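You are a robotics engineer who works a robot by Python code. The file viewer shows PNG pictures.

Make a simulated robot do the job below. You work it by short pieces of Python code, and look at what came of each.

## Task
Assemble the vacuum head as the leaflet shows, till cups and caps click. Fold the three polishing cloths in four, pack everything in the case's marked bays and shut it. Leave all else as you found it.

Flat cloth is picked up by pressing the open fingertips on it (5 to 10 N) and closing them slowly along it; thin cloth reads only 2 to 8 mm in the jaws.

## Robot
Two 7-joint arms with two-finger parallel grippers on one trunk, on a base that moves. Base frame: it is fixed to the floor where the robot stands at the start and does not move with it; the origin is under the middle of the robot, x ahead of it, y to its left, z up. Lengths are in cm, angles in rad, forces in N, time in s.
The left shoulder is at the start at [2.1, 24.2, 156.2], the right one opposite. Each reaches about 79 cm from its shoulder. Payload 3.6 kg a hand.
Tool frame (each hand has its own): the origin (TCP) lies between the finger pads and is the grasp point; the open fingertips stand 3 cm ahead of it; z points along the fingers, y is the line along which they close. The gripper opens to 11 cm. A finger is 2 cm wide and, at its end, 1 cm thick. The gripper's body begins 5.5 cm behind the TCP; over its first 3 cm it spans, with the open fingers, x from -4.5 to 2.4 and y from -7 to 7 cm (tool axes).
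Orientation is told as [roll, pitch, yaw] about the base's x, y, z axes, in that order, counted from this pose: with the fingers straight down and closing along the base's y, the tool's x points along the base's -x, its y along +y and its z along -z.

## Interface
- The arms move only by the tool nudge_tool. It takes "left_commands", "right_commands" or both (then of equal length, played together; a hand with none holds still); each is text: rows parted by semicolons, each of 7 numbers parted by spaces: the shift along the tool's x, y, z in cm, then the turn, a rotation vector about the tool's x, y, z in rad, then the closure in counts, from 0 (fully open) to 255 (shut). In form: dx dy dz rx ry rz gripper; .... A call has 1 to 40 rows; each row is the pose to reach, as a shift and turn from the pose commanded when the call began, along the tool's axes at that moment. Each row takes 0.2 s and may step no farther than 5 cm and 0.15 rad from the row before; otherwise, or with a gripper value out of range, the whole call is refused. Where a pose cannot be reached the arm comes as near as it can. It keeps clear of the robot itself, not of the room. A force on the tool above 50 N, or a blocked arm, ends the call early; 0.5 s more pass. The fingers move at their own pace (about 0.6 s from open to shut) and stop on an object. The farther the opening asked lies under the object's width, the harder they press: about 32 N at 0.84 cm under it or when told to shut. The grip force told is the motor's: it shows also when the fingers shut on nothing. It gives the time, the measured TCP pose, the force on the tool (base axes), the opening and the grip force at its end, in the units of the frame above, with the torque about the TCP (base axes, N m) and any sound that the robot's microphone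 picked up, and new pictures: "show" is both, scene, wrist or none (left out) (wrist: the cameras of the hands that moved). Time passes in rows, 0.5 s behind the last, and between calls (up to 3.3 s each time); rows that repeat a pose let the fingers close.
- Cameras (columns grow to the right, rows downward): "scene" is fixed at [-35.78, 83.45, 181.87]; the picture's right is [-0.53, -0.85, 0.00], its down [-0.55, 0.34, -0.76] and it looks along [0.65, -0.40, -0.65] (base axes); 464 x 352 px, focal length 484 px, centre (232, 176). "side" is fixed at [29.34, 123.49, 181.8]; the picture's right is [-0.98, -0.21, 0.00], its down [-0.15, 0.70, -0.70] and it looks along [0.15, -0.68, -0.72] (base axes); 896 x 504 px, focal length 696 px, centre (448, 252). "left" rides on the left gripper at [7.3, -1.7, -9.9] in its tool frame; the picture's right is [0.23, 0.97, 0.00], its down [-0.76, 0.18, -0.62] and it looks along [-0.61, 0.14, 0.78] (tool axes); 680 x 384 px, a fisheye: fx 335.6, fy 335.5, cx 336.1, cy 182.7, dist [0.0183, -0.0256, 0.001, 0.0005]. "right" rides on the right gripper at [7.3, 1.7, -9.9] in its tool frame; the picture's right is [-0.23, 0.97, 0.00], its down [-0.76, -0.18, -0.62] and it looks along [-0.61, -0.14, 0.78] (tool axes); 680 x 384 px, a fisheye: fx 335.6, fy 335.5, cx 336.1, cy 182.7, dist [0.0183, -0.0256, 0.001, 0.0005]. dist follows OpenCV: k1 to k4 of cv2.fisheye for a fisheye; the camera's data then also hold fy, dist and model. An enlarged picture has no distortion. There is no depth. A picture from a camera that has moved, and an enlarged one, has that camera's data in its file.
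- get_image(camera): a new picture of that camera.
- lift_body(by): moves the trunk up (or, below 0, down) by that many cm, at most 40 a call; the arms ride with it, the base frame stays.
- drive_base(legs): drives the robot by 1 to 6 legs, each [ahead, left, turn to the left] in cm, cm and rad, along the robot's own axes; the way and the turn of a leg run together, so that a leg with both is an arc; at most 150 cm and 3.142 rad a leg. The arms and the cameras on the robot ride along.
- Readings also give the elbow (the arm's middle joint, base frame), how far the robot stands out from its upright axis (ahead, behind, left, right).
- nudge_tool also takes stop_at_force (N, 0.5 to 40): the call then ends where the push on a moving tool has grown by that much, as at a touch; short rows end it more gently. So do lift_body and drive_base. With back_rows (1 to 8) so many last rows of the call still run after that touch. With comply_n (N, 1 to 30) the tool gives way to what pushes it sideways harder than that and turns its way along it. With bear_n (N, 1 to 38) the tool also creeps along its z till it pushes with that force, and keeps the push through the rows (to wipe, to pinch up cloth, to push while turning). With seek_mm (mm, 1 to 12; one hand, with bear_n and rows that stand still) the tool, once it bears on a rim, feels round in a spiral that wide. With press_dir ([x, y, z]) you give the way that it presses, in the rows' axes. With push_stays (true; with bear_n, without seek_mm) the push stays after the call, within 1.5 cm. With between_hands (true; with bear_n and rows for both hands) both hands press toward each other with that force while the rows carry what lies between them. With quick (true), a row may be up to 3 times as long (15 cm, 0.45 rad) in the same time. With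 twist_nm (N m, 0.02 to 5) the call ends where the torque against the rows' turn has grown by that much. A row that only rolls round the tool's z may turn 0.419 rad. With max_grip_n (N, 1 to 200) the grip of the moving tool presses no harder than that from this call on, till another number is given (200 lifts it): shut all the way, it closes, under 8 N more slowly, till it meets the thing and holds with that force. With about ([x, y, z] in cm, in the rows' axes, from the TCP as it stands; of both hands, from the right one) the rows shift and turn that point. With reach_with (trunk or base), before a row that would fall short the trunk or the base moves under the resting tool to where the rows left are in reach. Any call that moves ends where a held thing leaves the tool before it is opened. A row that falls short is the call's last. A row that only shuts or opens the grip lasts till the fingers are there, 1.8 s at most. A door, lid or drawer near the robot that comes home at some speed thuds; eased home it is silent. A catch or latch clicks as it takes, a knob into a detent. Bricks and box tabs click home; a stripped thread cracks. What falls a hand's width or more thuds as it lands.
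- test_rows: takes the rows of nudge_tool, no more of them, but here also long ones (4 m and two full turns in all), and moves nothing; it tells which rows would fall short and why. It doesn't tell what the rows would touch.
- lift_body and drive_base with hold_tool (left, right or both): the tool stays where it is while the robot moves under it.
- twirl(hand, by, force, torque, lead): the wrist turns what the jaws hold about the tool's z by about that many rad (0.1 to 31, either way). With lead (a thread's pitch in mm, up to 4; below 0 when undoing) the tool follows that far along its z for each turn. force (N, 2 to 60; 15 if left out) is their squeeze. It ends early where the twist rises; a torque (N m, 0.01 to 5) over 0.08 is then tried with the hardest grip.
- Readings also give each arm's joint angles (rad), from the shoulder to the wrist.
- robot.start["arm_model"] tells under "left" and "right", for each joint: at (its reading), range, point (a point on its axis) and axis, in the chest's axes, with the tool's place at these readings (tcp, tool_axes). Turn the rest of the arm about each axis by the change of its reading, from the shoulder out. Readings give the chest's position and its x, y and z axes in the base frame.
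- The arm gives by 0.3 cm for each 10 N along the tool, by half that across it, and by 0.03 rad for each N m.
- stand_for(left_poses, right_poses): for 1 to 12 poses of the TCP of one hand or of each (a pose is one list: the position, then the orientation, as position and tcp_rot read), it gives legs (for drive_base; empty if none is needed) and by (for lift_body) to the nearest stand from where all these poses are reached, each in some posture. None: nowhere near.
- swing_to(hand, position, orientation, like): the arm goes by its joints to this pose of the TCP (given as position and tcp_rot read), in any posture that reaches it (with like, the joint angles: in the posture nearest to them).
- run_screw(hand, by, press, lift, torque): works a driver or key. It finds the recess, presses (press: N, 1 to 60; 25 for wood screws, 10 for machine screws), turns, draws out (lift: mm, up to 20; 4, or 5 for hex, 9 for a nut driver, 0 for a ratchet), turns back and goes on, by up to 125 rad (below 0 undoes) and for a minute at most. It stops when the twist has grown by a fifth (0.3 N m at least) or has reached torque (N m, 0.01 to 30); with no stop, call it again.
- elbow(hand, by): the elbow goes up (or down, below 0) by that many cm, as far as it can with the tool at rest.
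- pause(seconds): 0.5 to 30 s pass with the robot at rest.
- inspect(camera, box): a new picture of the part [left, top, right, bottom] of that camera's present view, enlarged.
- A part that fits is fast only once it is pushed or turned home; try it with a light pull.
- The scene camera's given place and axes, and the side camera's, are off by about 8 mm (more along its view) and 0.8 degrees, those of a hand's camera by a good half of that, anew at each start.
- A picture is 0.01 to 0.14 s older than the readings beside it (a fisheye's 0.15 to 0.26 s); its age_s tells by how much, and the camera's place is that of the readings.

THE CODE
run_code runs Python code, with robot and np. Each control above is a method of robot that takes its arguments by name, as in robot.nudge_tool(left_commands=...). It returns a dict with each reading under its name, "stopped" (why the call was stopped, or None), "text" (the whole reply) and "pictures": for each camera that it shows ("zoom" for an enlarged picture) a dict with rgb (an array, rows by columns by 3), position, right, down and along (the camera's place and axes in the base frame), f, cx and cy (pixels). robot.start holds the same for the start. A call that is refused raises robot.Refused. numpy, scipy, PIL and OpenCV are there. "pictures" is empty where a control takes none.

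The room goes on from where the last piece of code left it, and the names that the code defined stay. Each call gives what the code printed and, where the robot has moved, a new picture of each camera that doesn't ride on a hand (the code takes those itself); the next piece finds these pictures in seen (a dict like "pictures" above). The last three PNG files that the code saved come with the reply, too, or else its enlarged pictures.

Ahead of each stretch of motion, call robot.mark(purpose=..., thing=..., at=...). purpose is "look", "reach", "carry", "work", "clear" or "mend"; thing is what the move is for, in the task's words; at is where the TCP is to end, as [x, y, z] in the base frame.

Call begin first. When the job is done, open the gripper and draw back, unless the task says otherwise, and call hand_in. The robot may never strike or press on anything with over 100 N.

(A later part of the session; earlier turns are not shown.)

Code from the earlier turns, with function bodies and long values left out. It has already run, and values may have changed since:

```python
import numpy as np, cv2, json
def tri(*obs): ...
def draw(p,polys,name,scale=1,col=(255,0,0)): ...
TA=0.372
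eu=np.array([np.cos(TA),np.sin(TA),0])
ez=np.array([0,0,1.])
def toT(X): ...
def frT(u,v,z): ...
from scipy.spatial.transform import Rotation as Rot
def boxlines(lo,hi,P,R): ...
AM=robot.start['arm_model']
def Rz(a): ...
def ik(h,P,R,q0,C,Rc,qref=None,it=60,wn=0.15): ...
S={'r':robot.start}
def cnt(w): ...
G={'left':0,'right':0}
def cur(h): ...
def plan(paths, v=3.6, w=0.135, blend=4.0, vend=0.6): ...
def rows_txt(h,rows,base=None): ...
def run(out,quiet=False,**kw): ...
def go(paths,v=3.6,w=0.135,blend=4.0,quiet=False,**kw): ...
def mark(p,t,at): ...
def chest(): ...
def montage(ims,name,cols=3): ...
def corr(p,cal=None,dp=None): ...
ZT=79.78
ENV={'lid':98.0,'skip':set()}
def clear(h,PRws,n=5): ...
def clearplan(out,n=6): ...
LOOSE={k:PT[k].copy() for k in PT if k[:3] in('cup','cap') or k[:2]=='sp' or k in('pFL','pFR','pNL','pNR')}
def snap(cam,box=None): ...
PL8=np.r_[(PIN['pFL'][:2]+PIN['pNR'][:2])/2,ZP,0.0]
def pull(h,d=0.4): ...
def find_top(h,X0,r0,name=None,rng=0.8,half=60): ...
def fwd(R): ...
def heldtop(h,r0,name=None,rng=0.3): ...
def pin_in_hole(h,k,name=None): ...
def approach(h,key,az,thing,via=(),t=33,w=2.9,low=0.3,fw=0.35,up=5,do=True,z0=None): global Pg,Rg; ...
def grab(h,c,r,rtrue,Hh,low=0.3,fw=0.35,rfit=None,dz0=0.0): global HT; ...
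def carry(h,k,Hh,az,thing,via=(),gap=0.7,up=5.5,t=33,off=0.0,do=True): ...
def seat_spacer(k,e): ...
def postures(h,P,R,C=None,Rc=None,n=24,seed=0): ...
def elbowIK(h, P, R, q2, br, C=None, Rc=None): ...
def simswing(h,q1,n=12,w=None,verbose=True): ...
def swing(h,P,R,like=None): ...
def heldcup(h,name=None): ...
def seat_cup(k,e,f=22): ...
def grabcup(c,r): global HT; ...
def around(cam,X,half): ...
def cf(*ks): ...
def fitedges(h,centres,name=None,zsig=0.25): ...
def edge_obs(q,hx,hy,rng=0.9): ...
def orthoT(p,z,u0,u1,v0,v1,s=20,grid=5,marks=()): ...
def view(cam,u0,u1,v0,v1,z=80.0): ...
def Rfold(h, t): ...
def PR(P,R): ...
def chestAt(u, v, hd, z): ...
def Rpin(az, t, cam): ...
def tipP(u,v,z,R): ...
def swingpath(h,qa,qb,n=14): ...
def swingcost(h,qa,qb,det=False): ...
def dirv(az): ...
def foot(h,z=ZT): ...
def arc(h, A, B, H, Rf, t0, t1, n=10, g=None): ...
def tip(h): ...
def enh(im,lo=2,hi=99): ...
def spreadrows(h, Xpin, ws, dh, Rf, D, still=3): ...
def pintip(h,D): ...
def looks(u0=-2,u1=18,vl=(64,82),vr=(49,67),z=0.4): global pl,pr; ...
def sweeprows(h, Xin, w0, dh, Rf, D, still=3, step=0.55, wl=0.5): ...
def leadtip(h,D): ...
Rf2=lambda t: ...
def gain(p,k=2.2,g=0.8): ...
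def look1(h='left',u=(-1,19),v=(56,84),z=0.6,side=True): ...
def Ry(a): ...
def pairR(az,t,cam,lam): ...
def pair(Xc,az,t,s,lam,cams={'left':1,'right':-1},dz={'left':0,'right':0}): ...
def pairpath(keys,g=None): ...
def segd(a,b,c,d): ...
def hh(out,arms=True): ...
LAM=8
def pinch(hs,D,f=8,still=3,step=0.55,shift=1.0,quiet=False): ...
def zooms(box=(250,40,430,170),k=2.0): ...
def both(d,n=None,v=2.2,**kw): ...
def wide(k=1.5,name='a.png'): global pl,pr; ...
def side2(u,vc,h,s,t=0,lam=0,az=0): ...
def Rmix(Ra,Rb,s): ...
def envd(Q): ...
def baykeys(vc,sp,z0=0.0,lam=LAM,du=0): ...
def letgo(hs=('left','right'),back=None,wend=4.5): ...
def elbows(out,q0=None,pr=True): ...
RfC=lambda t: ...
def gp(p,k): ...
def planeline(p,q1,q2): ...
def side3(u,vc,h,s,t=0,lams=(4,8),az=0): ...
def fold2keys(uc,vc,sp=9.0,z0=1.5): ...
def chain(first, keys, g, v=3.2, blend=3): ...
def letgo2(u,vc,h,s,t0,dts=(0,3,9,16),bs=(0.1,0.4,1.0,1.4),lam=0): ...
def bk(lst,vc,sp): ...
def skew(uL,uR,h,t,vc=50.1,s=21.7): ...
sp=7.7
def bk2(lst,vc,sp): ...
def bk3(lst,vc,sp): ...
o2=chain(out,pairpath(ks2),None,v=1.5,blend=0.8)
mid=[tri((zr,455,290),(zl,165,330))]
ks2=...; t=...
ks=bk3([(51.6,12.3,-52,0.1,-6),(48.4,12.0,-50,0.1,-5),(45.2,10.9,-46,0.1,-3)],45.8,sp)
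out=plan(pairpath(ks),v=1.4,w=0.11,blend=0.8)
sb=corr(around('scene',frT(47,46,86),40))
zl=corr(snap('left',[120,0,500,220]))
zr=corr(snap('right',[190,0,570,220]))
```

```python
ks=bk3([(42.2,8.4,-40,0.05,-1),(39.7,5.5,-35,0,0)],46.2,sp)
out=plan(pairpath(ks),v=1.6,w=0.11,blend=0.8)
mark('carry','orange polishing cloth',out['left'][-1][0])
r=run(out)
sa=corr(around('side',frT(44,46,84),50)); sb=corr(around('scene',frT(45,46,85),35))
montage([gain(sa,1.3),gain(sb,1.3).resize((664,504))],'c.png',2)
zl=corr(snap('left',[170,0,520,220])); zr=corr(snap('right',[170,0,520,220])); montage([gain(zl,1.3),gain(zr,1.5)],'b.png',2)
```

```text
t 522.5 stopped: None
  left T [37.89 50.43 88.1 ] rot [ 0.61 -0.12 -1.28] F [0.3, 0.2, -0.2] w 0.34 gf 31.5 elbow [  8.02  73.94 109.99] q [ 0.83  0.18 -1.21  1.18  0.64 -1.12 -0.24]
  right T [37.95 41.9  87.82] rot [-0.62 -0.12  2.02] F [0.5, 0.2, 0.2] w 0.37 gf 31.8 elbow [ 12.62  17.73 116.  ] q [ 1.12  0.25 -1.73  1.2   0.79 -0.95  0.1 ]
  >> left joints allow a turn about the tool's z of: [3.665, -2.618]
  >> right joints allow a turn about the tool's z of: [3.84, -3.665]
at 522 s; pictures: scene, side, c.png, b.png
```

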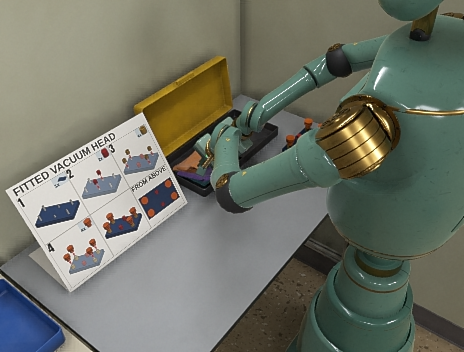

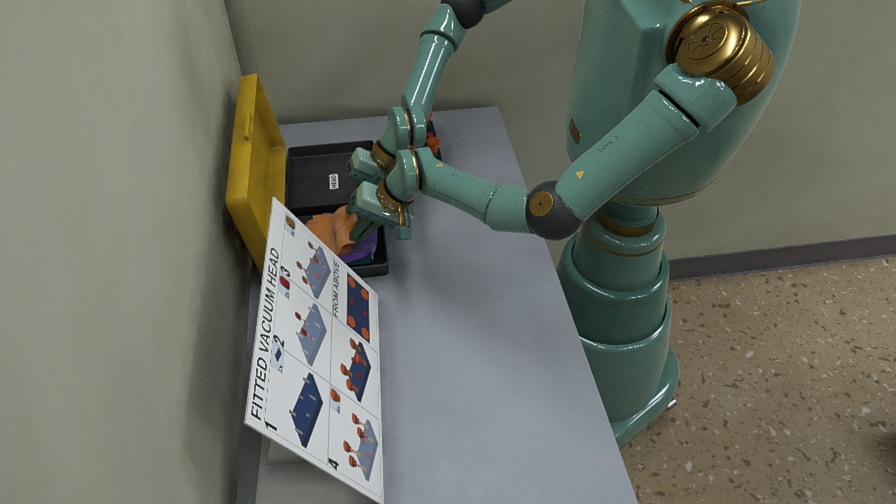

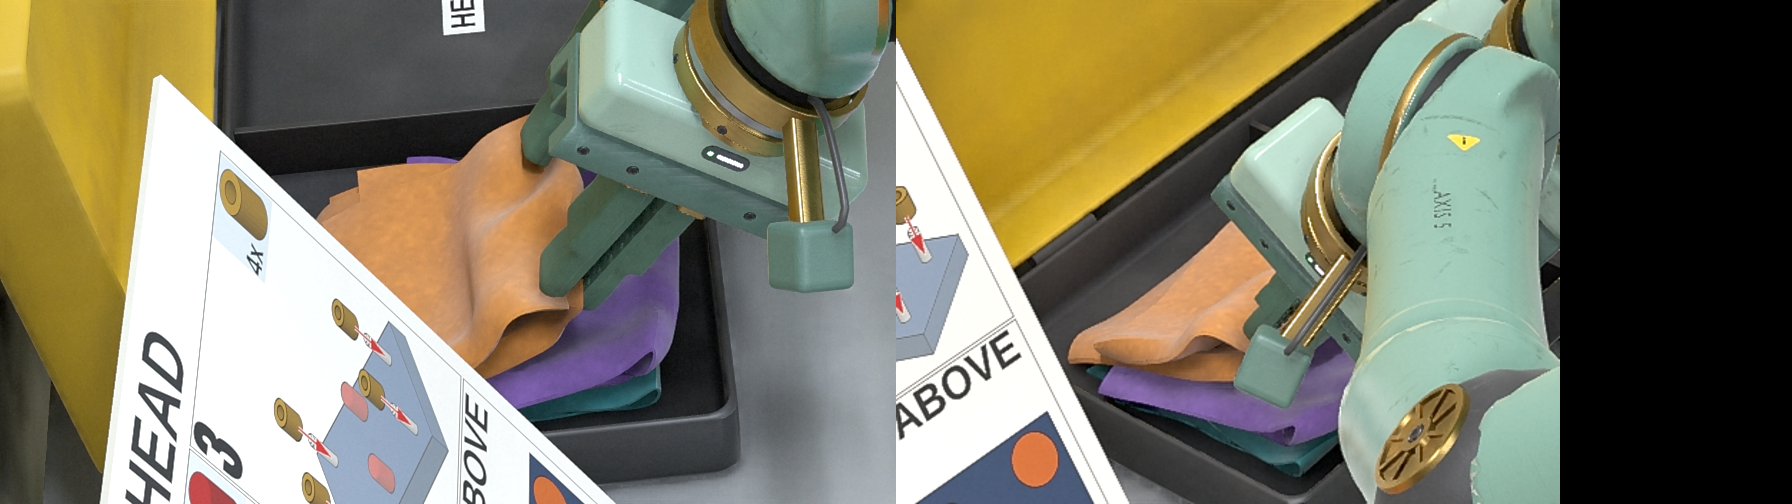

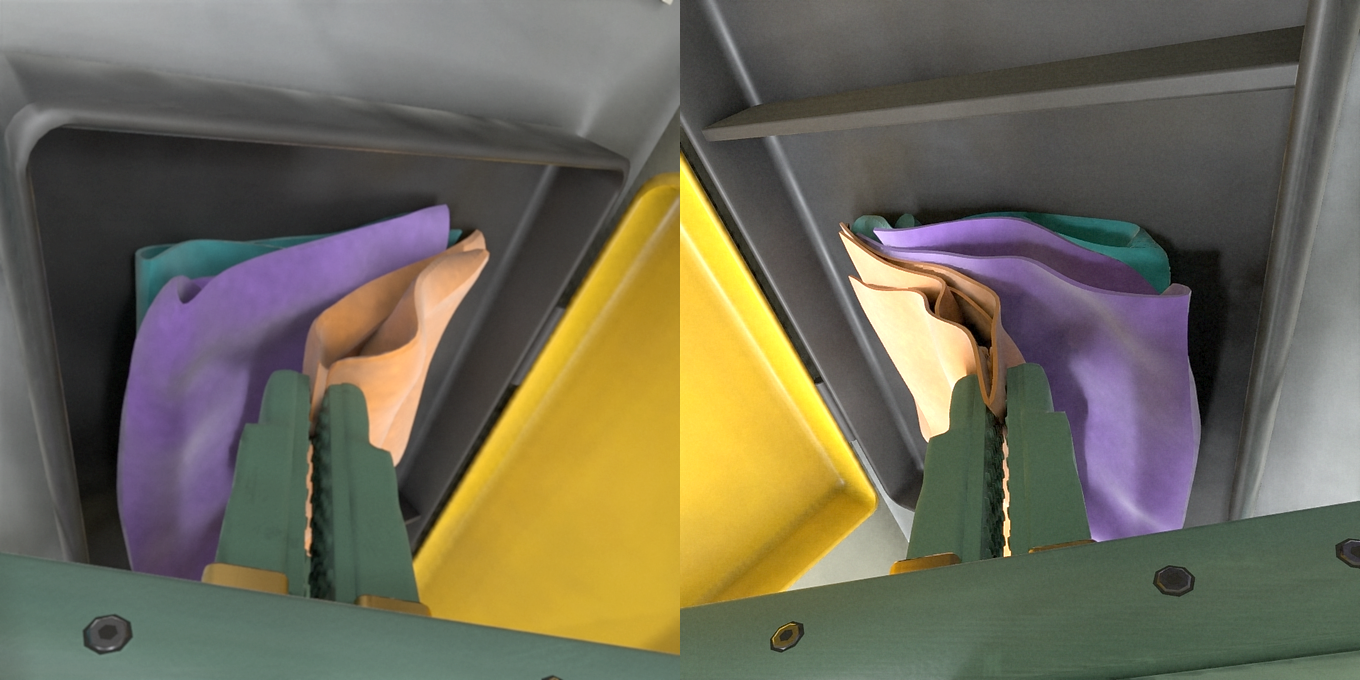

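```python
print(toT(PL8[:3]),np.degrees(PL8[3]-TA))
C,Rc=chest(); print('shoulder',toT(C+Rc@np.array(AM['right']['point'][1])))
RH=Rpin(0,0,-1)
hp=frT(22.0,14.7,ZT+0.3+3)
P0,R0=cur('right')
keys={'right':[(P0+7*ez-3*eu,R0,cnt(4.5)),(frT(26,26,ZT+16),RH,cnt(10.5)),(hp+9*ez,RH,None),(hp,RH,None),(hp+7*ez,RH,None),(frT(43,25.7,ZT+11),RH,None),(frT(43,25.7,ZT+3.6),RH,None)]}
out=plan(keys); 
q=np.array(S['r']['right_joint angles'])
for P,R,g in out['right']:
    q,e,pts=ik('right',P,R,q,C,Rc,it=30); print(toT(P).round(1),'elbow',toT(pts[3]).round(1),'wrist',toT(pts[5]).round(1),q.round(2),round(e,2))
for q2 in (0.0,0.2,0.4,0.6):
    for br in(-1,1):
        print(q2,br,elbowIK('right',hp,RH,q2,br))
```

```text
[22.11 14.57 81.2 ] 0.21221616998308082
shoulder [-14.28  22.46 131.45]
[37.8 41.9 88.1] elbow [ 16.   21.6 123.4] wrist [ 34.5  30.7 103. ] [ 1.44  0.08 -2.57  0.86  0.13  0.52 -1.13] 0.05
[37.6 41.9 88.5] elbow [ 16.1  20.6 124.2] wrist [ 33.4  30.6 103.2] [ 1.47  0.12 -2.54  0.95  0.2   0.41 -1.05] 0.0
[37.5 41.9 89. ] elbow [ 16.2  19.6 124.8] wrist [ 32.3  30.7 103.5] [ 1.49  0.15 -2.51  1.04  0.28  0.3  -0.97] 0.0
[37.3 41.9 89.4] elbow [ 16.2  18.7 125.2] wrist [ 31.3  31.  103.7] [ 1.5   0.18 -2.47  1.12  0.35  0.19 -0.9 ] 0.0
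[37.1 41.9 89.9] elbow [ 16.1  17.7 125.4] wrist [ 30.3  31.3 104.1] [ 1.5   0.22 -2.43  1.19  0.43  0.07 -0.84] 0.0
[36.9 41.9 90.3] elbow [ 15.9  16.7 125.3] wrist [ 29.3  31.7 104.4] [ 1.49  0.25 -2.37  1.25  0.5  -0.04 -0.78] 0.0
[36.7 41.9 90.8] elbow [ 15.6  15.8 125. ] wrist [ 28.4  32.2 104.8] [ 1.48  0.29 -2.3   1.31  0.56 -0.16 -0.71] 0.0
[36.5 41.9 91.2] elbow [ 15.3  14.8 124.4] wrist [ 27.5  32.8 105.3] [ 1.45  0.33 -2.22  1.36  0.6  -0.29 -0.63] 0.0
[36.3 41.9 91.6] elbow [ 14.9  14.1 123.7] wrist [ 26.7  33.5 105.7] [ 1.42  0.35 -2.14  1.4   0.64 -0.41 -0.54] 0.0
[36.1 41.9 92.1] elbow [ 14.6  13.6 123. ] wrist [ 26.   34.2 106.2] [ 1.39  0.37 -2.07  1.44  0.66 -0.53 -0.43] 0.0
[35.9 41.8 92.4] elbow [ 14.3  13.3 122.4] wrist [ 25.4  34.9 106.7] [ 1.36  0.39 -2.01  1.47  0.69 -0.65 -0.32] 0.0
[35.7 41.7 92.8] elbow [ 14.1  13.1 121.8] wrist [ 24.9  35.7 107.3] [ 1.34  0.39 -1.96  1.5   0.72 -0.76 -0.2 ] 0.0
[35.5 41.6 93.1] elbow [ 13.9  13.2 121.4] wrist [ 24.5  36.4 107.8] [ 1.32  0.39 -1.91  1.52  0.75 -0.86 -0.08] 0.0
[35.3 41.4 93.4] elbow [ 13.8  13.3 121. ] wrist [ 24.3  37.1 108.3] [ 1.3   0.39 -1.88  1.53  0.79 -0.96  0.05] 0.0
[35.1 41.3 93.7] elbow [ 13.7  13.5 120.7] wrist [ 24.1  37.8 108.8] [ 1.29  0.39 -1.84  1.54  0.83 -1.05  0.17] 0.0
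[34.8 41.  94. ] elbow [ 13.7  13.7 120.4] wrist [ 24.   38.4 109.4] [ 1.27  0.38 -1.81  1.55  0.88 -1.14  0.29] 0.0
[33.2 38.8 95. ] elbow [ 13.7  11.9 122.1] wrist [ 24.3  36.7 111.6] [ 1.33  0.44 -1.81  1.62  1.08 -1.2   0.23] 0.0
[31.5 35.8 95.2] elbow [ 13.2   9.7 123.4] wrist [ 24.6  34.2 112.8] [ 1.37  0.51 -1.83  1.67  1.25 -1.23  0.15] 0.0
[29.8 32.7 95.4] elbow [ 12.5   7.8 124.5] wrist [ 24.9  31.6 113.7] [ 1.4   0.58 -1.84  1.7   1.42 -1.26  0.06] 0.0
[28.1 29.7 95.6] elbow [ 11.8   6.1 125.5] wrist [ 25.4  29.1 114.4] [ 1.43  0.64 -1.86  1.72  1.58 -1.31 -0.02] 0.0
[26.5 26.6 95.5] elbow [ 10.9   4.7 126.1] wrist [ 26.   26.5 114.5] [ 1.45  0.7  -1.88  1.71  1.74 -1.37 -0.1 ] 0.0
[25.1 23.4 94.9] elbow [  9.3   2.5 126.1] wrist [ 25.1  23.4 113.9] [ 1.44  0.78 -1.89  1.74  1.73 -1.37 -0.15] 0.0
[24.  20.3 93.9] elbow [  7.3   0.5 125.9] wrist [ 24.   20.3 112.9] [ 1.42  0.87 -1.89  1.77  1.69 -1.33 -0.21] 0.0
[22.9 17.2 92.8] elbow [  5.4  -1.2 125.7] wrist [ 22.9  17.2 111.8] [ 1.39  0.95 -1.9   1.78  1.66 -1.29 -0.29] 0.0
[22.1 15.  90.3] elbow [  4.4  -1.8 124.7] wrist [ 22.1  15.  109.3] [ 1.33  0.98 -1.91  1.74  1.61 -1.21 -0.36] 0.0
[22.  14.7 86.8] elbow [  4.8  -1.  123. ] wrist [ 22.   14.7 105.8] [ 1.25  0.94 -1.91  1.65  1.56 -1.13 -0.41] 0.0
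[22.  14.7 86.6] elbow [  4.8  -0.9 122.9] wrist [ 22.   14.7 105.6] [ 1.25  0.93 -1.91  1.64  1.55 -1.12 -0.41] 0.0
[23.3 15.4 89.6] elbow [  5.2  -1.  124.2] wrist [ 23.3  15.4 108.6] [ 1.32  0.94 -1.9   1.67  1.62 -1.2  -0.39] 0.0
[26.3 16.9 90.2] elbow [  7.3   0.9 124.1] wrist [ 26.3  17.  109.2] [ 1.34  0.85 -1.88  1.57  1.69 -1.23 -0.41] 0.0
[29.4 18.6 90.3] elbow [  9.3   3.4 123.6] wrist [ 29.4  18.6 109.3] [ 1.34  0.75 -1.86  1.43  1.76 -1.26 -0.46] 0.0
[32.5 20.2 90.4] elbow [ 11.2   6.2 123.1] wrist [ 32.5  20.2 109.4] [ 1.34  0.64 -1.84  1.27  1.82 -1.28 -0.52] 0.0
[35.6 21.8 90.5] elbow [ 12.8   9.5 122.5] wrist [ 35.6  21.8 109.5] [ 1.33  0.52 -1.81  1.08  1.88 -1.31 -0.59] 0.0
[38.6 23.4 90.6] elbow [ 14.2  13.7 121.6] wrist [ 38.6  23.4 109.6] [ 1.31  0.38 -1.77  0.83  1.94 -1.35 -0.7 ] 0.0
[41.7 25.  90.2] elbow [ 14.9  23.1 119.9] wrist [ 41.7  25.  109.2] [ 1.26  0.08 -1.69  0.24  2.02 -1.4  -0.99] 0.0
[43.  25.7 87.2] elbow [ 14.2  20.4 118.5] wrist [ 39.9  25.5 106.2] [ 1.21  0.16 -1.65  0.43  1.92 -1.37 -0.88] 4.22
[43.  25.7 84.6] elbow [ 13.4  20.4 117. ] wrist [ 38.7  25.5 103.8] [ 1.15  0.16 -1.56  0.43  1.81 -1.34 -0.88] 5.68
[43.  25.7 83.4] elbow [ 13.   20.5 116.1] wrist [ 38.2  25.7 102.8] [ 1.11  0.16 -1.47  0.43  1.69 -1.35 -0.88] 6.18
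0.0 -1 (array([ 0.23,  0.  ,  0.25,  1.53,  0.67, -2.1 , -1.1 ]), array([ -6.06,  21.77, 101.22]))
0.0 1 (array([0.23, 0.  , 0.25, 1.53, 2.38, 2.1 , 0.6 ]), array([ -6.06,  21.77, 101.21]))
0.2 -1 (array([ 0.2 ,  0.2 ,  0.03,  1.53,  0.9 , -2.08, -0.9 ]), array([ -6.91,  16.21, 101.64]))
0.2 1 (array([0.2 , 0.2 , 0.03, 1.53, 2.63, 2.08, 0.83]), array([ -6.91,  16.21, 101.64]))
0.4 -1 (array([ 0.22,  0.4 , -0.2 ,  1.53,  1.07, -1.98, -0.75]), array([ -6.67,  10.88, 103.34]))
0.4 1 (array([ 0.22,  0.4 , -0.2 ,  1.53,  2.91,  1.98,  1.09]), array([ -6.67,  10.88, 103.34]))
0.6 -1 (array([ 0.3 ,  0.6 , -0.48,  1.53,  1.21, -1.82, -0.63]), array([ -5.28,   5.99, 106.35]))
0.6 1 (array([ 0.3 ,  0.6 , -0.48,  1.53, -3.07,  1.82,  1.37]), array([ -5.28,   5.99, 106.35]))
at 522 s; pictures: none, as the robot has not moved
```

```python
k0=bk3([(39.3,5.0,-35,0,0),(38.9,4.6,-34,0,0)],46.2,sp)
first={h:[(*k[h],255) for k in k0] for h in('left','right')}
for (b,up,g),dt in zip(((0.1,0.35,255),(0.4,0.9,cnt(2.0)),(1.1,2.0,cnt(3.6)),(2.2,4.2,cnt(4.6))),(0,0,2,5)):
    k=bk3([(38.9-b,4.6+up,-34+dt,0,0)],46.2,sp)[0]
    for hd in first: first[hd].append((*k[hd],g))
RL=Rpin(0,0,1)
keys={'left':[(frT(32,53,ZT+15),pairR(0,-20,1,6),cnt(5)),(frT(16,64,ZT+17),RL,cnt(5))],
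      'right':[(frT(33,40,ZT+15),pairR(0,-20,-1,6),cnt(5)),(frT(28,34,ZT+17),RH,cnt(10.6))]}
out=chain(first,keys,None)
print(len(out['left'])); qe=elbows(out); hh(out); clearplan(out,3)
t=robot.test_rows(**{h+'_commands':rows_txt(h,r) for h,r in out.items()})['text']; print(t)
if t.startswith('every'):
    mark('clear','orange polishing cloth',out['right'][-1][0])
    r=run(out)
    wide(1.2)
    sa=corr(around('side',frT(44,46,84),50)); sb=corr(around('scene',frT(44,46,84),32))
    montage([gain(sa,1.3),gain(sb,1.3).resize((664,504))],'c.png',2)
```

```text
16
  left elbow v min 73.9 max 89.6 z min 109.6 end [  2.77  89.62 113.3 ] [ 0.77  0.73 -1.12  2.1   1.69 -2.12  0.34] err 0.00
  right elbow v min 10.3 max 17.8 z min 115.7 end [ 13.6   10.26 123.98] [ 1.38  0.5  -1.72  1.57  1.8  -1.55  0.01] err 0.00
  hand-hand gap (1.6, 0) forearm gap (3.82, 0)
  clearance: [('finger', 'case', 2.96), ('finger', 'table', 4.33), ('body', 'case', 6.19)]
  clearance: [('finger', 'case', 2.76), ('finger', 'table', 4.03), ('body', 'case', 5.93)]
left hand would fall short: row 1 (row 1: the arm would meet the other arm; short by 0.4 cm and 1.518 rad; another posture of the arm reaches the last pose; with reach_with the robot looks for a place from which the rows are in reach)
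right hand would fall short: row 1, 2, 3, 4 (row 1: the arm would meet the other arm; short by 0.5 cm and 1.501 rad; another posture of the arm reaches the last pose; with reach_with the robot looks for a place from which the rows are in reach)
at 522 s; pictures: scene, side
```

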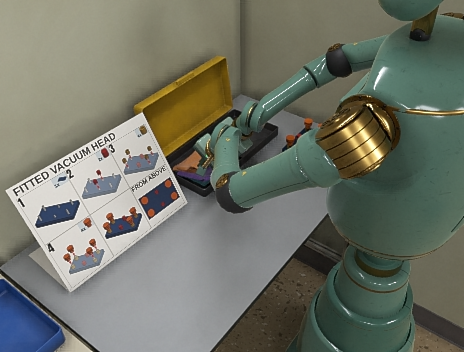

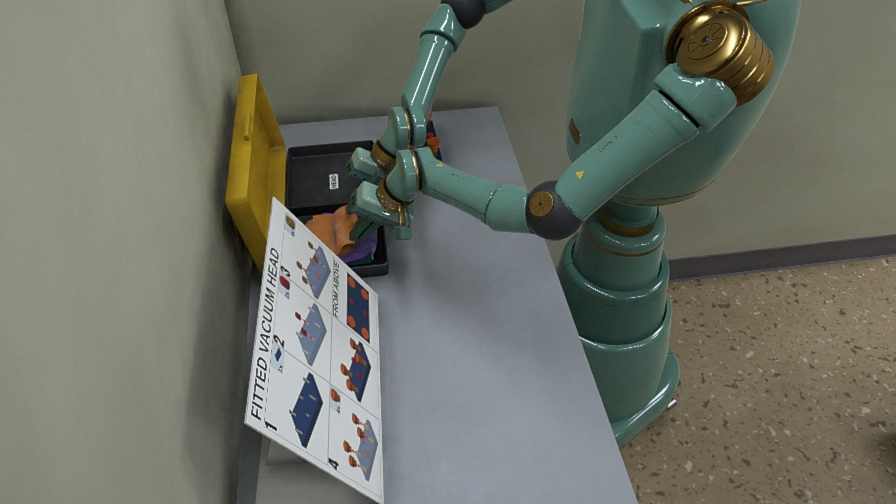

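```python
import types, dis
used={}
def gl(co):
    s={i.argval for i in dis.get_instructions(co) if i.opname=='LOAD_GLOBAL'}
    for c in co.co_consts:
        if isinstance(c,types.CodeType): s|=gl(c)
    return s
for nm_,f_ in list(globals().items()):
    if isinstance(f_,types.FunctionType) and f_.__globals__ is globals():
        for n_ in gl(f_.__code__):
            if n_ in globals() and not callable(globals()[n_]) and not isinstance(globals()[n_],types.ModuleType): used.setdefault(n_,[]).append(nm_)
print({k_:v_[:4] for k_,v_ in used.items()})
```

```text
{'robot': ['zoom', 'test', 'run', 'mark'], 'ev': ['toT', 'frT', 'Rtool', 'err'], 'TO': ['toT', 'frT', 'onv', 'orthoT'], 'eu': ['toT', 'frT', 'Rtool', 'err'], 'ez': ['frT', 'Rtool', 'height', 'lidvec'], 'R0': ['Rof', 'rpy_of'], 'AM': ['fk', 'ik', 'postures'], 'S': ['upd', 'leg_to', 'where', 'cur'], 'TA': ['leg_to', 'where', 'fitplate', 'fitedges'], 'G': ['plan', 'run', 'rel', 'hover'], 'sd0': ['around', 'view'], 'sc0': ['around', 'view'], 'CAMT': ['campose'], 'im_right': ['campose'], 'LAY': ['pf', 'setpins', 'cf'], 'OBS': ['ob', 'obt', 'BA'], 'CAL': ['corr', 'BA'], 'PT': ['BA'], 'FLAT': ['BA'], 'SAME': ['BA'], 'ENV': ['envd', 'approach', '_envd0'], 'ZT': ['envd', 'approach', 'looks', 'side2'], 'HT': ['held', 'err', 'status', 'hover'], 'PIN': ['pins_now', 'plate_update', 'err', 'setpins'], 'SN': ['_snap0', 'grab', 'grabcup'], 'HU': ['lidpt', 'cage_low', '_envd0'], 'HZ': ['lidpt', 'cage_low', '_envd0'], 'PL8': ['platept', 'fitplate', 'seat_spacer', 'seat_cup'], 'SPH': ['pin_in_hole', 'seat_spacer', 'seat_cup', 'cf'], 'LOOSE': ['approach', '_envd0'], 'Pg': ['approach'], 'Rg': ['approach', 'grab', 'grabcup'], 'CUPH': ['seat_cup', 'grabcup', 'cf'], 'WV': ['swingcost', '_envd0'], 'TQ0': ['cop'], 'pr': ['looks', 'wide'],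 'pl': ['looks', 'wide'], 'AZ2': ['Rf2'], 'DZ': ['side2', 'baykeys', 'side3', 'fold2keys'], 'WU': ['_envd0'], 'LAM': ['fold2keys', 'bk', 'bk2', 'bk3']}
at 522 s; pictures: none, as the robot has not moved
```

```python
R0=np.diag([-1.,1.,-1.])
kk=bk3([(39.7,5.5,-35,0,0)],46.2,sp)[0]
for h in('left','right'): print(h,Rot.from_matrix(cur(h)[1].T@kk[h][1]).magnitude(),np.linalg.norm(cur(h)[0]-kk[h][0]))
out=chain(first,keys,None)
print(len(out['left'])); qe=elbows(out); hh(out); clearplan(out,3)
t=robot.test_rows(**{h+'_commands':rows_txt(h,r) for h,r in out.items()})['text']; print(t)
if t.startswith('every'):
    mark('clear','orange polishing cloth',out['right'][-1][0])
    r=run(out)
    wide(1.2)
    sa=corr(around('side',frT(44,46,84),50)); sb=corr(around('scene',frT(44,46,84),32))
    montage([gain(sa,1.3),gain(sb,1.3).resize((664,504))],'c.png',2)
```

```text
left 0.006209470079273859 0.11383374410939852
right 0.006360447709869451 0.05785711041067712
16
  left elbow v min 73.9 max 89.6 z min 109.6 end [  2.77  89.62 113.3 ] [ 0.77  0.73 -1.12  2.1   1.69 -2.12  0.34] err 0.00
  right elbow v min 10.3 max 17.8 z min 115.7 end [ 13.6   10.26 123.98] [ 1.38  0.5  -1.72  1.57  1.8  -1.55  0.01] err 0.00
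  hand-hand gap (1.6, 0) forearm gap (3.82, 0)
  clearance: [('finger', 'case', 2.96), ('finger', 'table', 4.33), ('body', 'case', 6.19)]
  clearance: [('finger', 'case', 2.76), ('finger', 'table', 4.03), ('body', 'case', 5.93)]
every row is in reach
t 526.2 stopped: None
  left T [15.97 63.96 96.71] rot [ 0.   0.  -1.2] F [0.4, 0.4, -0.4] w 4.96 gf 0.0 elbow [  3.21  89.9  113.97] q [ 0.81  0.74 -1.16  2.1   1.68 -2.08  0.33]
  right T [28.02 33.97 96.79] rot [0.01 0.   1.95] F [0.4, 0.4, 0.1] w 10.64 gf 0.2 elbow [ 13.68  10.33 124.21] q [ 1.39  0.49 -1.74  1.57  1.81 -1.55  0.  ]
  >> left joints allow a turn about the tool's z of: [3.316, -2.618]
  >> right joints allow a turn about the tool's z of: [3.316, -2.967]
at 526 s; pictures: scene, side, a.png, c.png
```

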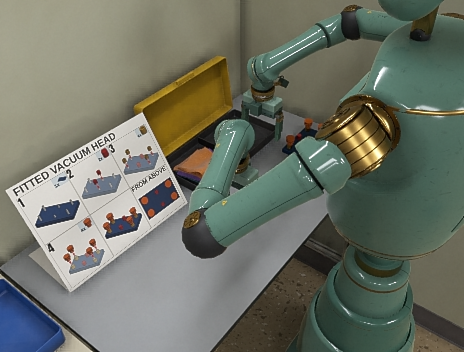

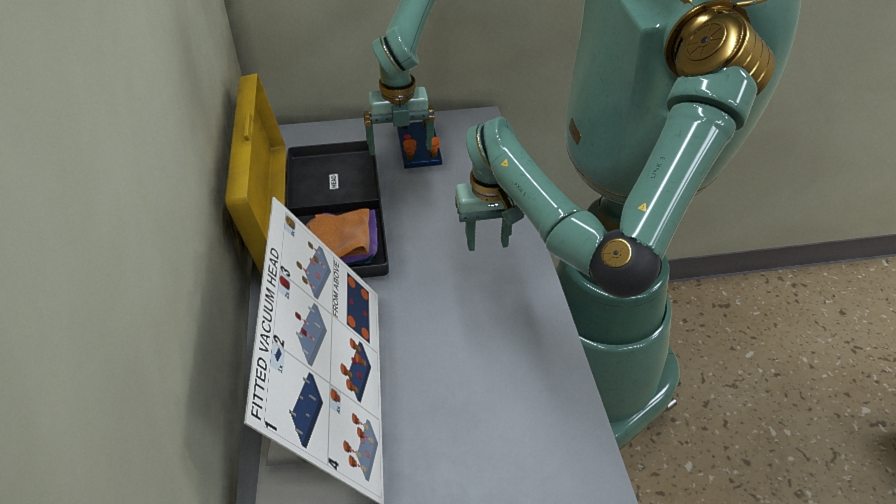

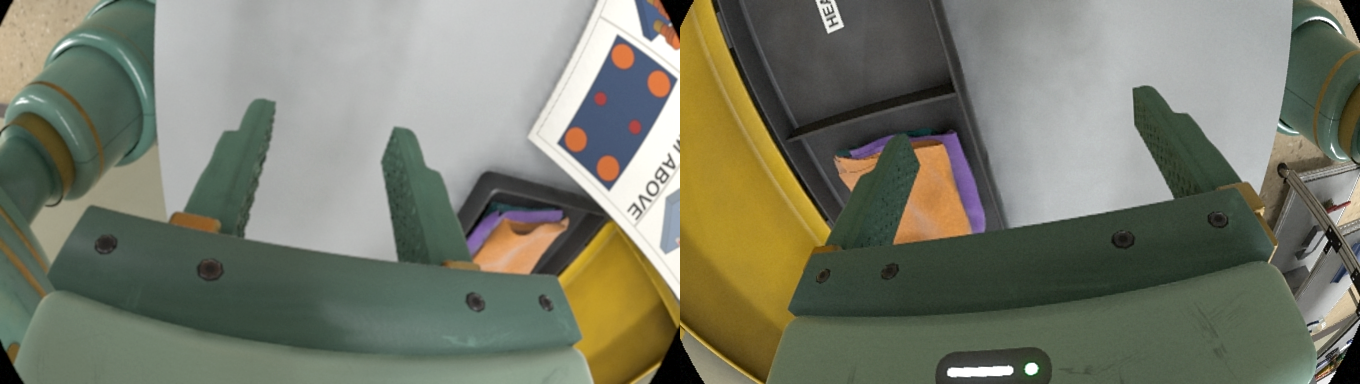

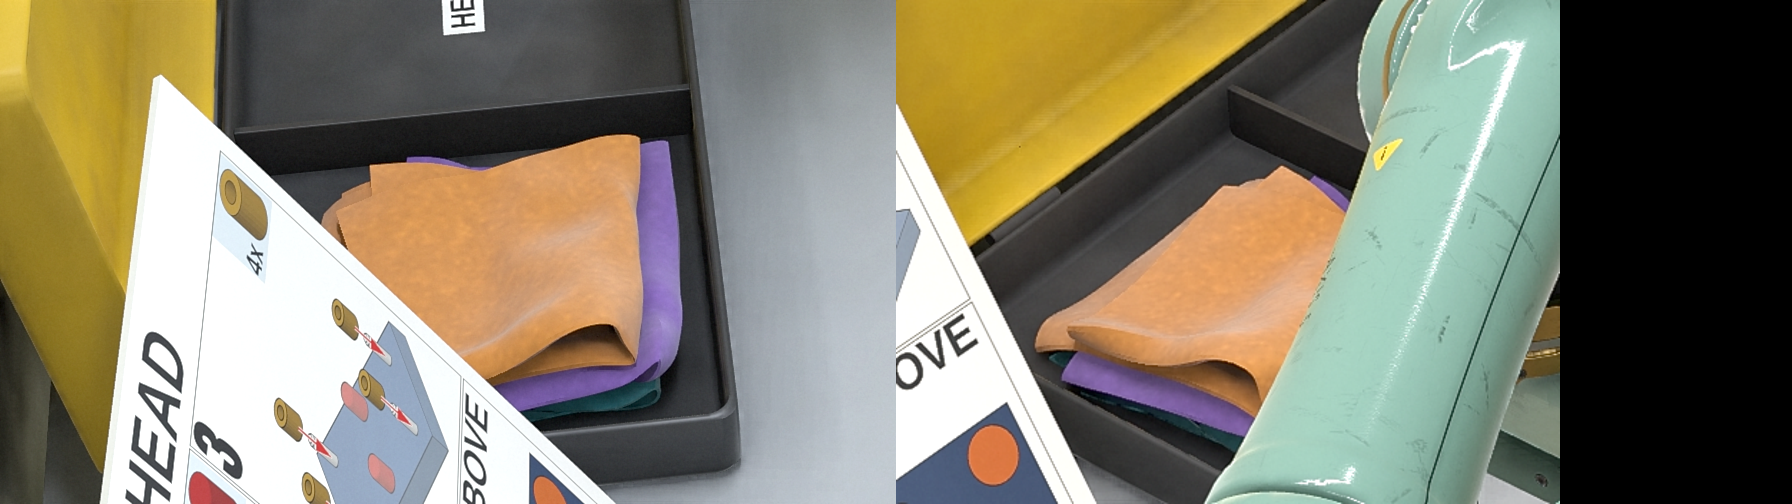

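```python
hp=frT(22.1,14.6,ZT+3.3)
Pa=hp+9*ez
ENV['skip']={'purple'}|set(LOOSE)
for q2_ in(0.35,0.45):
    res=elbowIK('right',Pa,RH,q2_,-1); print(q2_,res)
    simswing('right',res[0],n=9)
a=around('side',frT(22,14.6,82),32); gain(a,1.3).save('a.png')
```

```text
0.35 (array([ 0.25,  0.35, -0.05,  1.78,  1.38, -2.52, -0.43]), array([ -5.63,  11.96, 103.21]))
  0.00 tcp [27.97 33.95 96.79] z [-0.01 -0.   -1.  ] wrist [ 28.09  34.01 115.79] elbow [ 13.69  10.34 124.2 ]
  0.12 tcp [27.29 36.72 97.39] z [ 0.    0.06 -1.  ] wrist [ 27.28  35.58 116.36] elbow [ 12.82  10.89 120.8 ]
  0.25 tcp [27.17 38.08 98.14] z [ 0.02  0.12 -0.99] wrist [ 26.87  35.85 117.01] elbow [ 11.49  11.33 117.52]
  0.38 tcp [27.5  37.89 98.69] z [ 0.04  0.16 -0.99] wrist [ 26.77  34.84 117.43] elbow [  9.69  11.65 114.4 ]
  0.50 tcp [28.   36.07 98.73] z [ 0.06  0.18 -0.98] wrist [ 26.79  32.59 117.37] elbow [  7.45  11.87 111.5 ]
  0.62 tcp [28.24 32.64 98.04] z [ 0.08  0.18 -0.98] wrist [ 26.66  29.25 116.67] elbow [  4.77  11.99 108.87]
  0.75 tcp [27.7  27.72 96.56] z [ 0.09  0.14 -0.99] wrist [ 26.05  24.98 115.29] elbow [  1.67  12.03 106.57]
  0.88 tcp [25.81 21.58 94.45] z [ 0.06  0.08 -0.99] wrist [ 24.62  20.01 113.35] elbow [ -1.81  12.01 104.66]
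  1.00 tcp [22.1  14.6  92.07] z [ 0.  0. -1.] wrist [ 22.1   14.61 111.07] elbow [ -5.63  11.96 103.21]
  clearance: [('cam', 'wallR', 6.8), ('finger', 'case', 7.53), ('finger', 'plate', 7.82), ('finger', 'table', 9.29), ('wrist', 'wallR', 12.1)]
0.45 (array([ 0.27,  0.45, -0.15,  1.78,  1.43, -2.43, -0.4 ]), array([ -5.56,   9.32, 104.36]))
  0.00 tcp [27.97 33.95 96.79] z [-0.01 -0.   -1.  ] wrist [ 28.09  34.01 115.79] elbow [ 13.69  10.34 124.2 ]
  0.12 tcp [27.15 36.14 97.04] z [-0.01  0.06 -1.  ] wrist [ 27.32  35.04 116.01] elbow [ 12.69  10.53 120.86]
  0.25 tcp [26.87 37.06 97.41] z [-0.    0.11 -0.99] wrist [ 26.9   34.93 116.29] elbow [ 11.25  10.62 117.67]
  0.38 tcp [26.97 36.6  97.62] z [ 0.01  0.15 -0.99] wrist [ 26.72  33.72 116.4 ] elbow [  9.39  10.6  114.68]
  0.50 tcp [27.23 34.72 97.44] z [ 0.03  0.17 -0.98] wrist [ 26.62  31.46 116.15] elbow [  7.11  10.49 111.93]
  0.62 tcp [27.28 31.44 96.73] z [ 0.05  0.17 -0.98] wrist [ 26.36  28.25 115.44] elbow [  4.45  10.29 109.47]
  0.75 tcp [26.71 26.85 95.48] z [ 0.05  0.14 -0.99] wrist [ 25.67  24.25 114.28] elbow [  1.43  10.02 107.35]
  0.88 tcp [25.11 21.14 93.83] z [ 0.04  0.08 -1.  ] wrist [ 24.32  19.63 112.75] elbow [ -1.92   9.69 105.63]
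  1.00 tcp [22.1  14.6  92.07] z [ 0.  0. -1.] wrist [ 22.1   14.61 111.07] elbow [ -5.56   9.32 104.36]
  clearance: [('cam', 'wallR', 6.8), ('finger', 'case', 7.53), ('finger', 'plate', 7.82), ('finger', 'table', 9.29), ('wrist', 'wallR', 12.1)]
at 526 s; pictures: a.png
```

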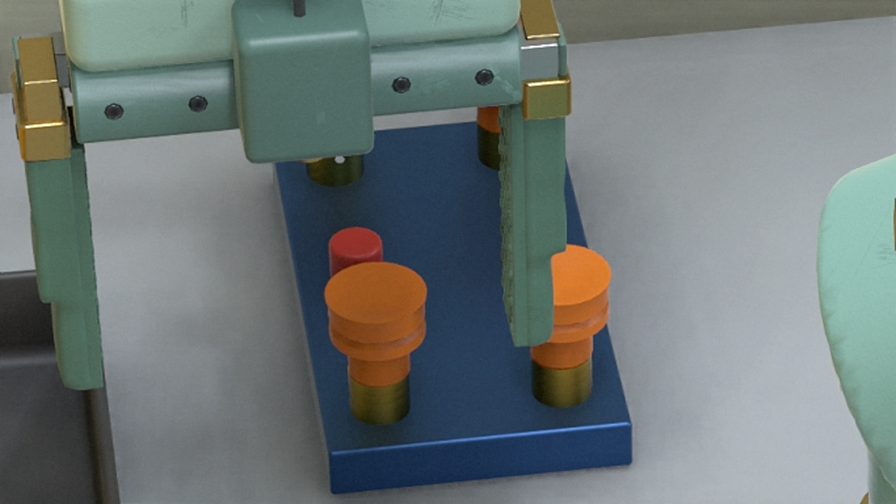

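```python
res=elbowIK('right',Pa,RH,0.4,-1)
mark('reach','vacuum head',Pa)
r=swing('right',Pa,RH,like=res[0])
pr=corr(snap('right')); 
PLb=boxlines([-4.5,-8,-1.45],[4.5,8,0.05],PL8[:3],Rz(PL8[3]))
z_=corr(snap('right',[130,0,560,260])); draw(dict(z_,rgb=np.array(gain(z_,1.6))),PLb+foot('right'),'a.png',1.3)
orthoT(pr,ZT+1.5,12,32,2,27,s=30,marks=foot('right',ZT+1.5)).save('b.png')
```

```text
t 529.0 stopped: None
  right T [22.09 14.65 92.07] rot [0.   0.   1.94] F [0.5, 0.2, 0.1] w 10.64 gf 0.1 elbow [ -5.64  10.58 103.81] q [ 0.26  0.4  -0.1   1.77  1.41 -2.48 -0.41]
at 529 s; pictures: scene, side, a.png, b.png
```

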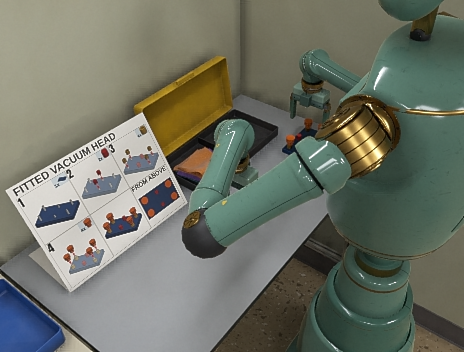

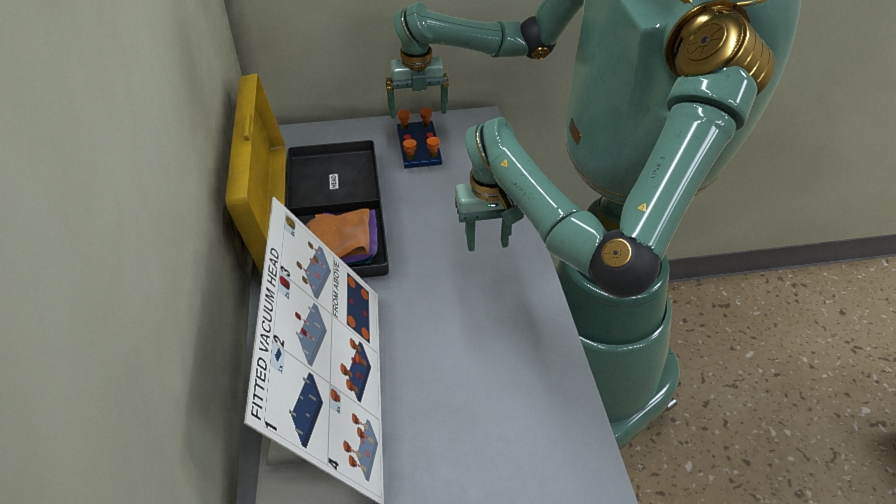

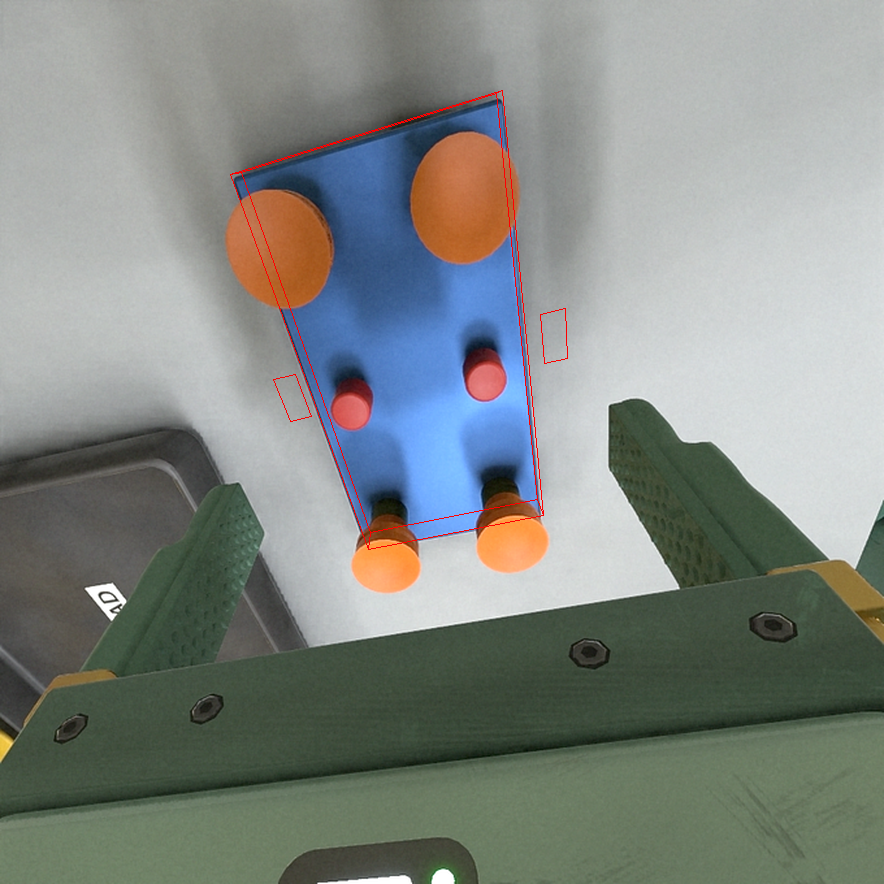

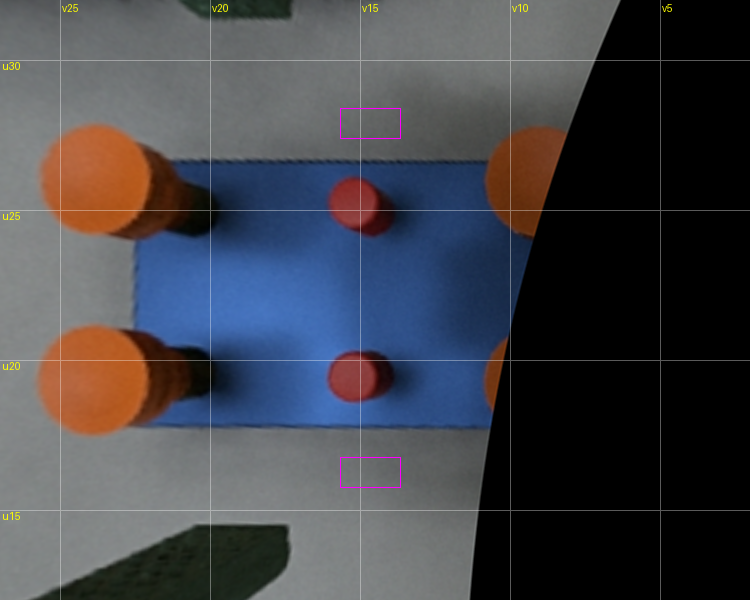

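```python
hp=frT(22.2,14.65,ZT+3.35)
mark('reach','vacuum head',hp)
go({'right':[(hp+2.0*ez,RH,None)]},v=2.6,quiet=True)
r=run({'right':[(hp+d_*ez,RH,G['right']) for d_ in(1.5,1.0,0.6,0.3,0.1,0)]},stop_at_force=5)
if not r['stopped']:
    P_,R_=cur('right')
    r=run({'right':[(hp,RH,cnt(9.4)),(hp,RH,cnt(7.5)),(hp,RH,255)]})
z_=snap('right',[130,0,560,260]); gain(z_,1.6).save('a.png')
a=around('side',frT(22,14.6,82),32); gain(a,1.3).save('b.png')
```

```text
t 531.9 stopped: None
  right T [22.25 14.59 83.19] rot [ 0.   -0.    1.94] F [0.4, 0.1, 0.3] w 10.64 gf 0.1 elbow [ -6.5   11.11 103.29] q [ 0.23  0.39 -0.18  1.52  1.07 -1.99 -0.76]
  >> right joints allow a turn about the tool's z of: [2.618, -2.443]
t 533.1 stopped: None
  right T [22.15 14.63 83.18] rot [-0.    0.    1.94] F [-1.8, -0.7, 1.2] w 8.98 gf 32.3 elbow [ -6.59  11.15 103.19] q [ 0.22  0.39 -0.18  1.53  1.06 -1.99 -0.75]
  >> right joints allow a turn about the tool's z of: [2.618, -2.443]
at 533 s; pictures: scene, side, a.png, b.png
```

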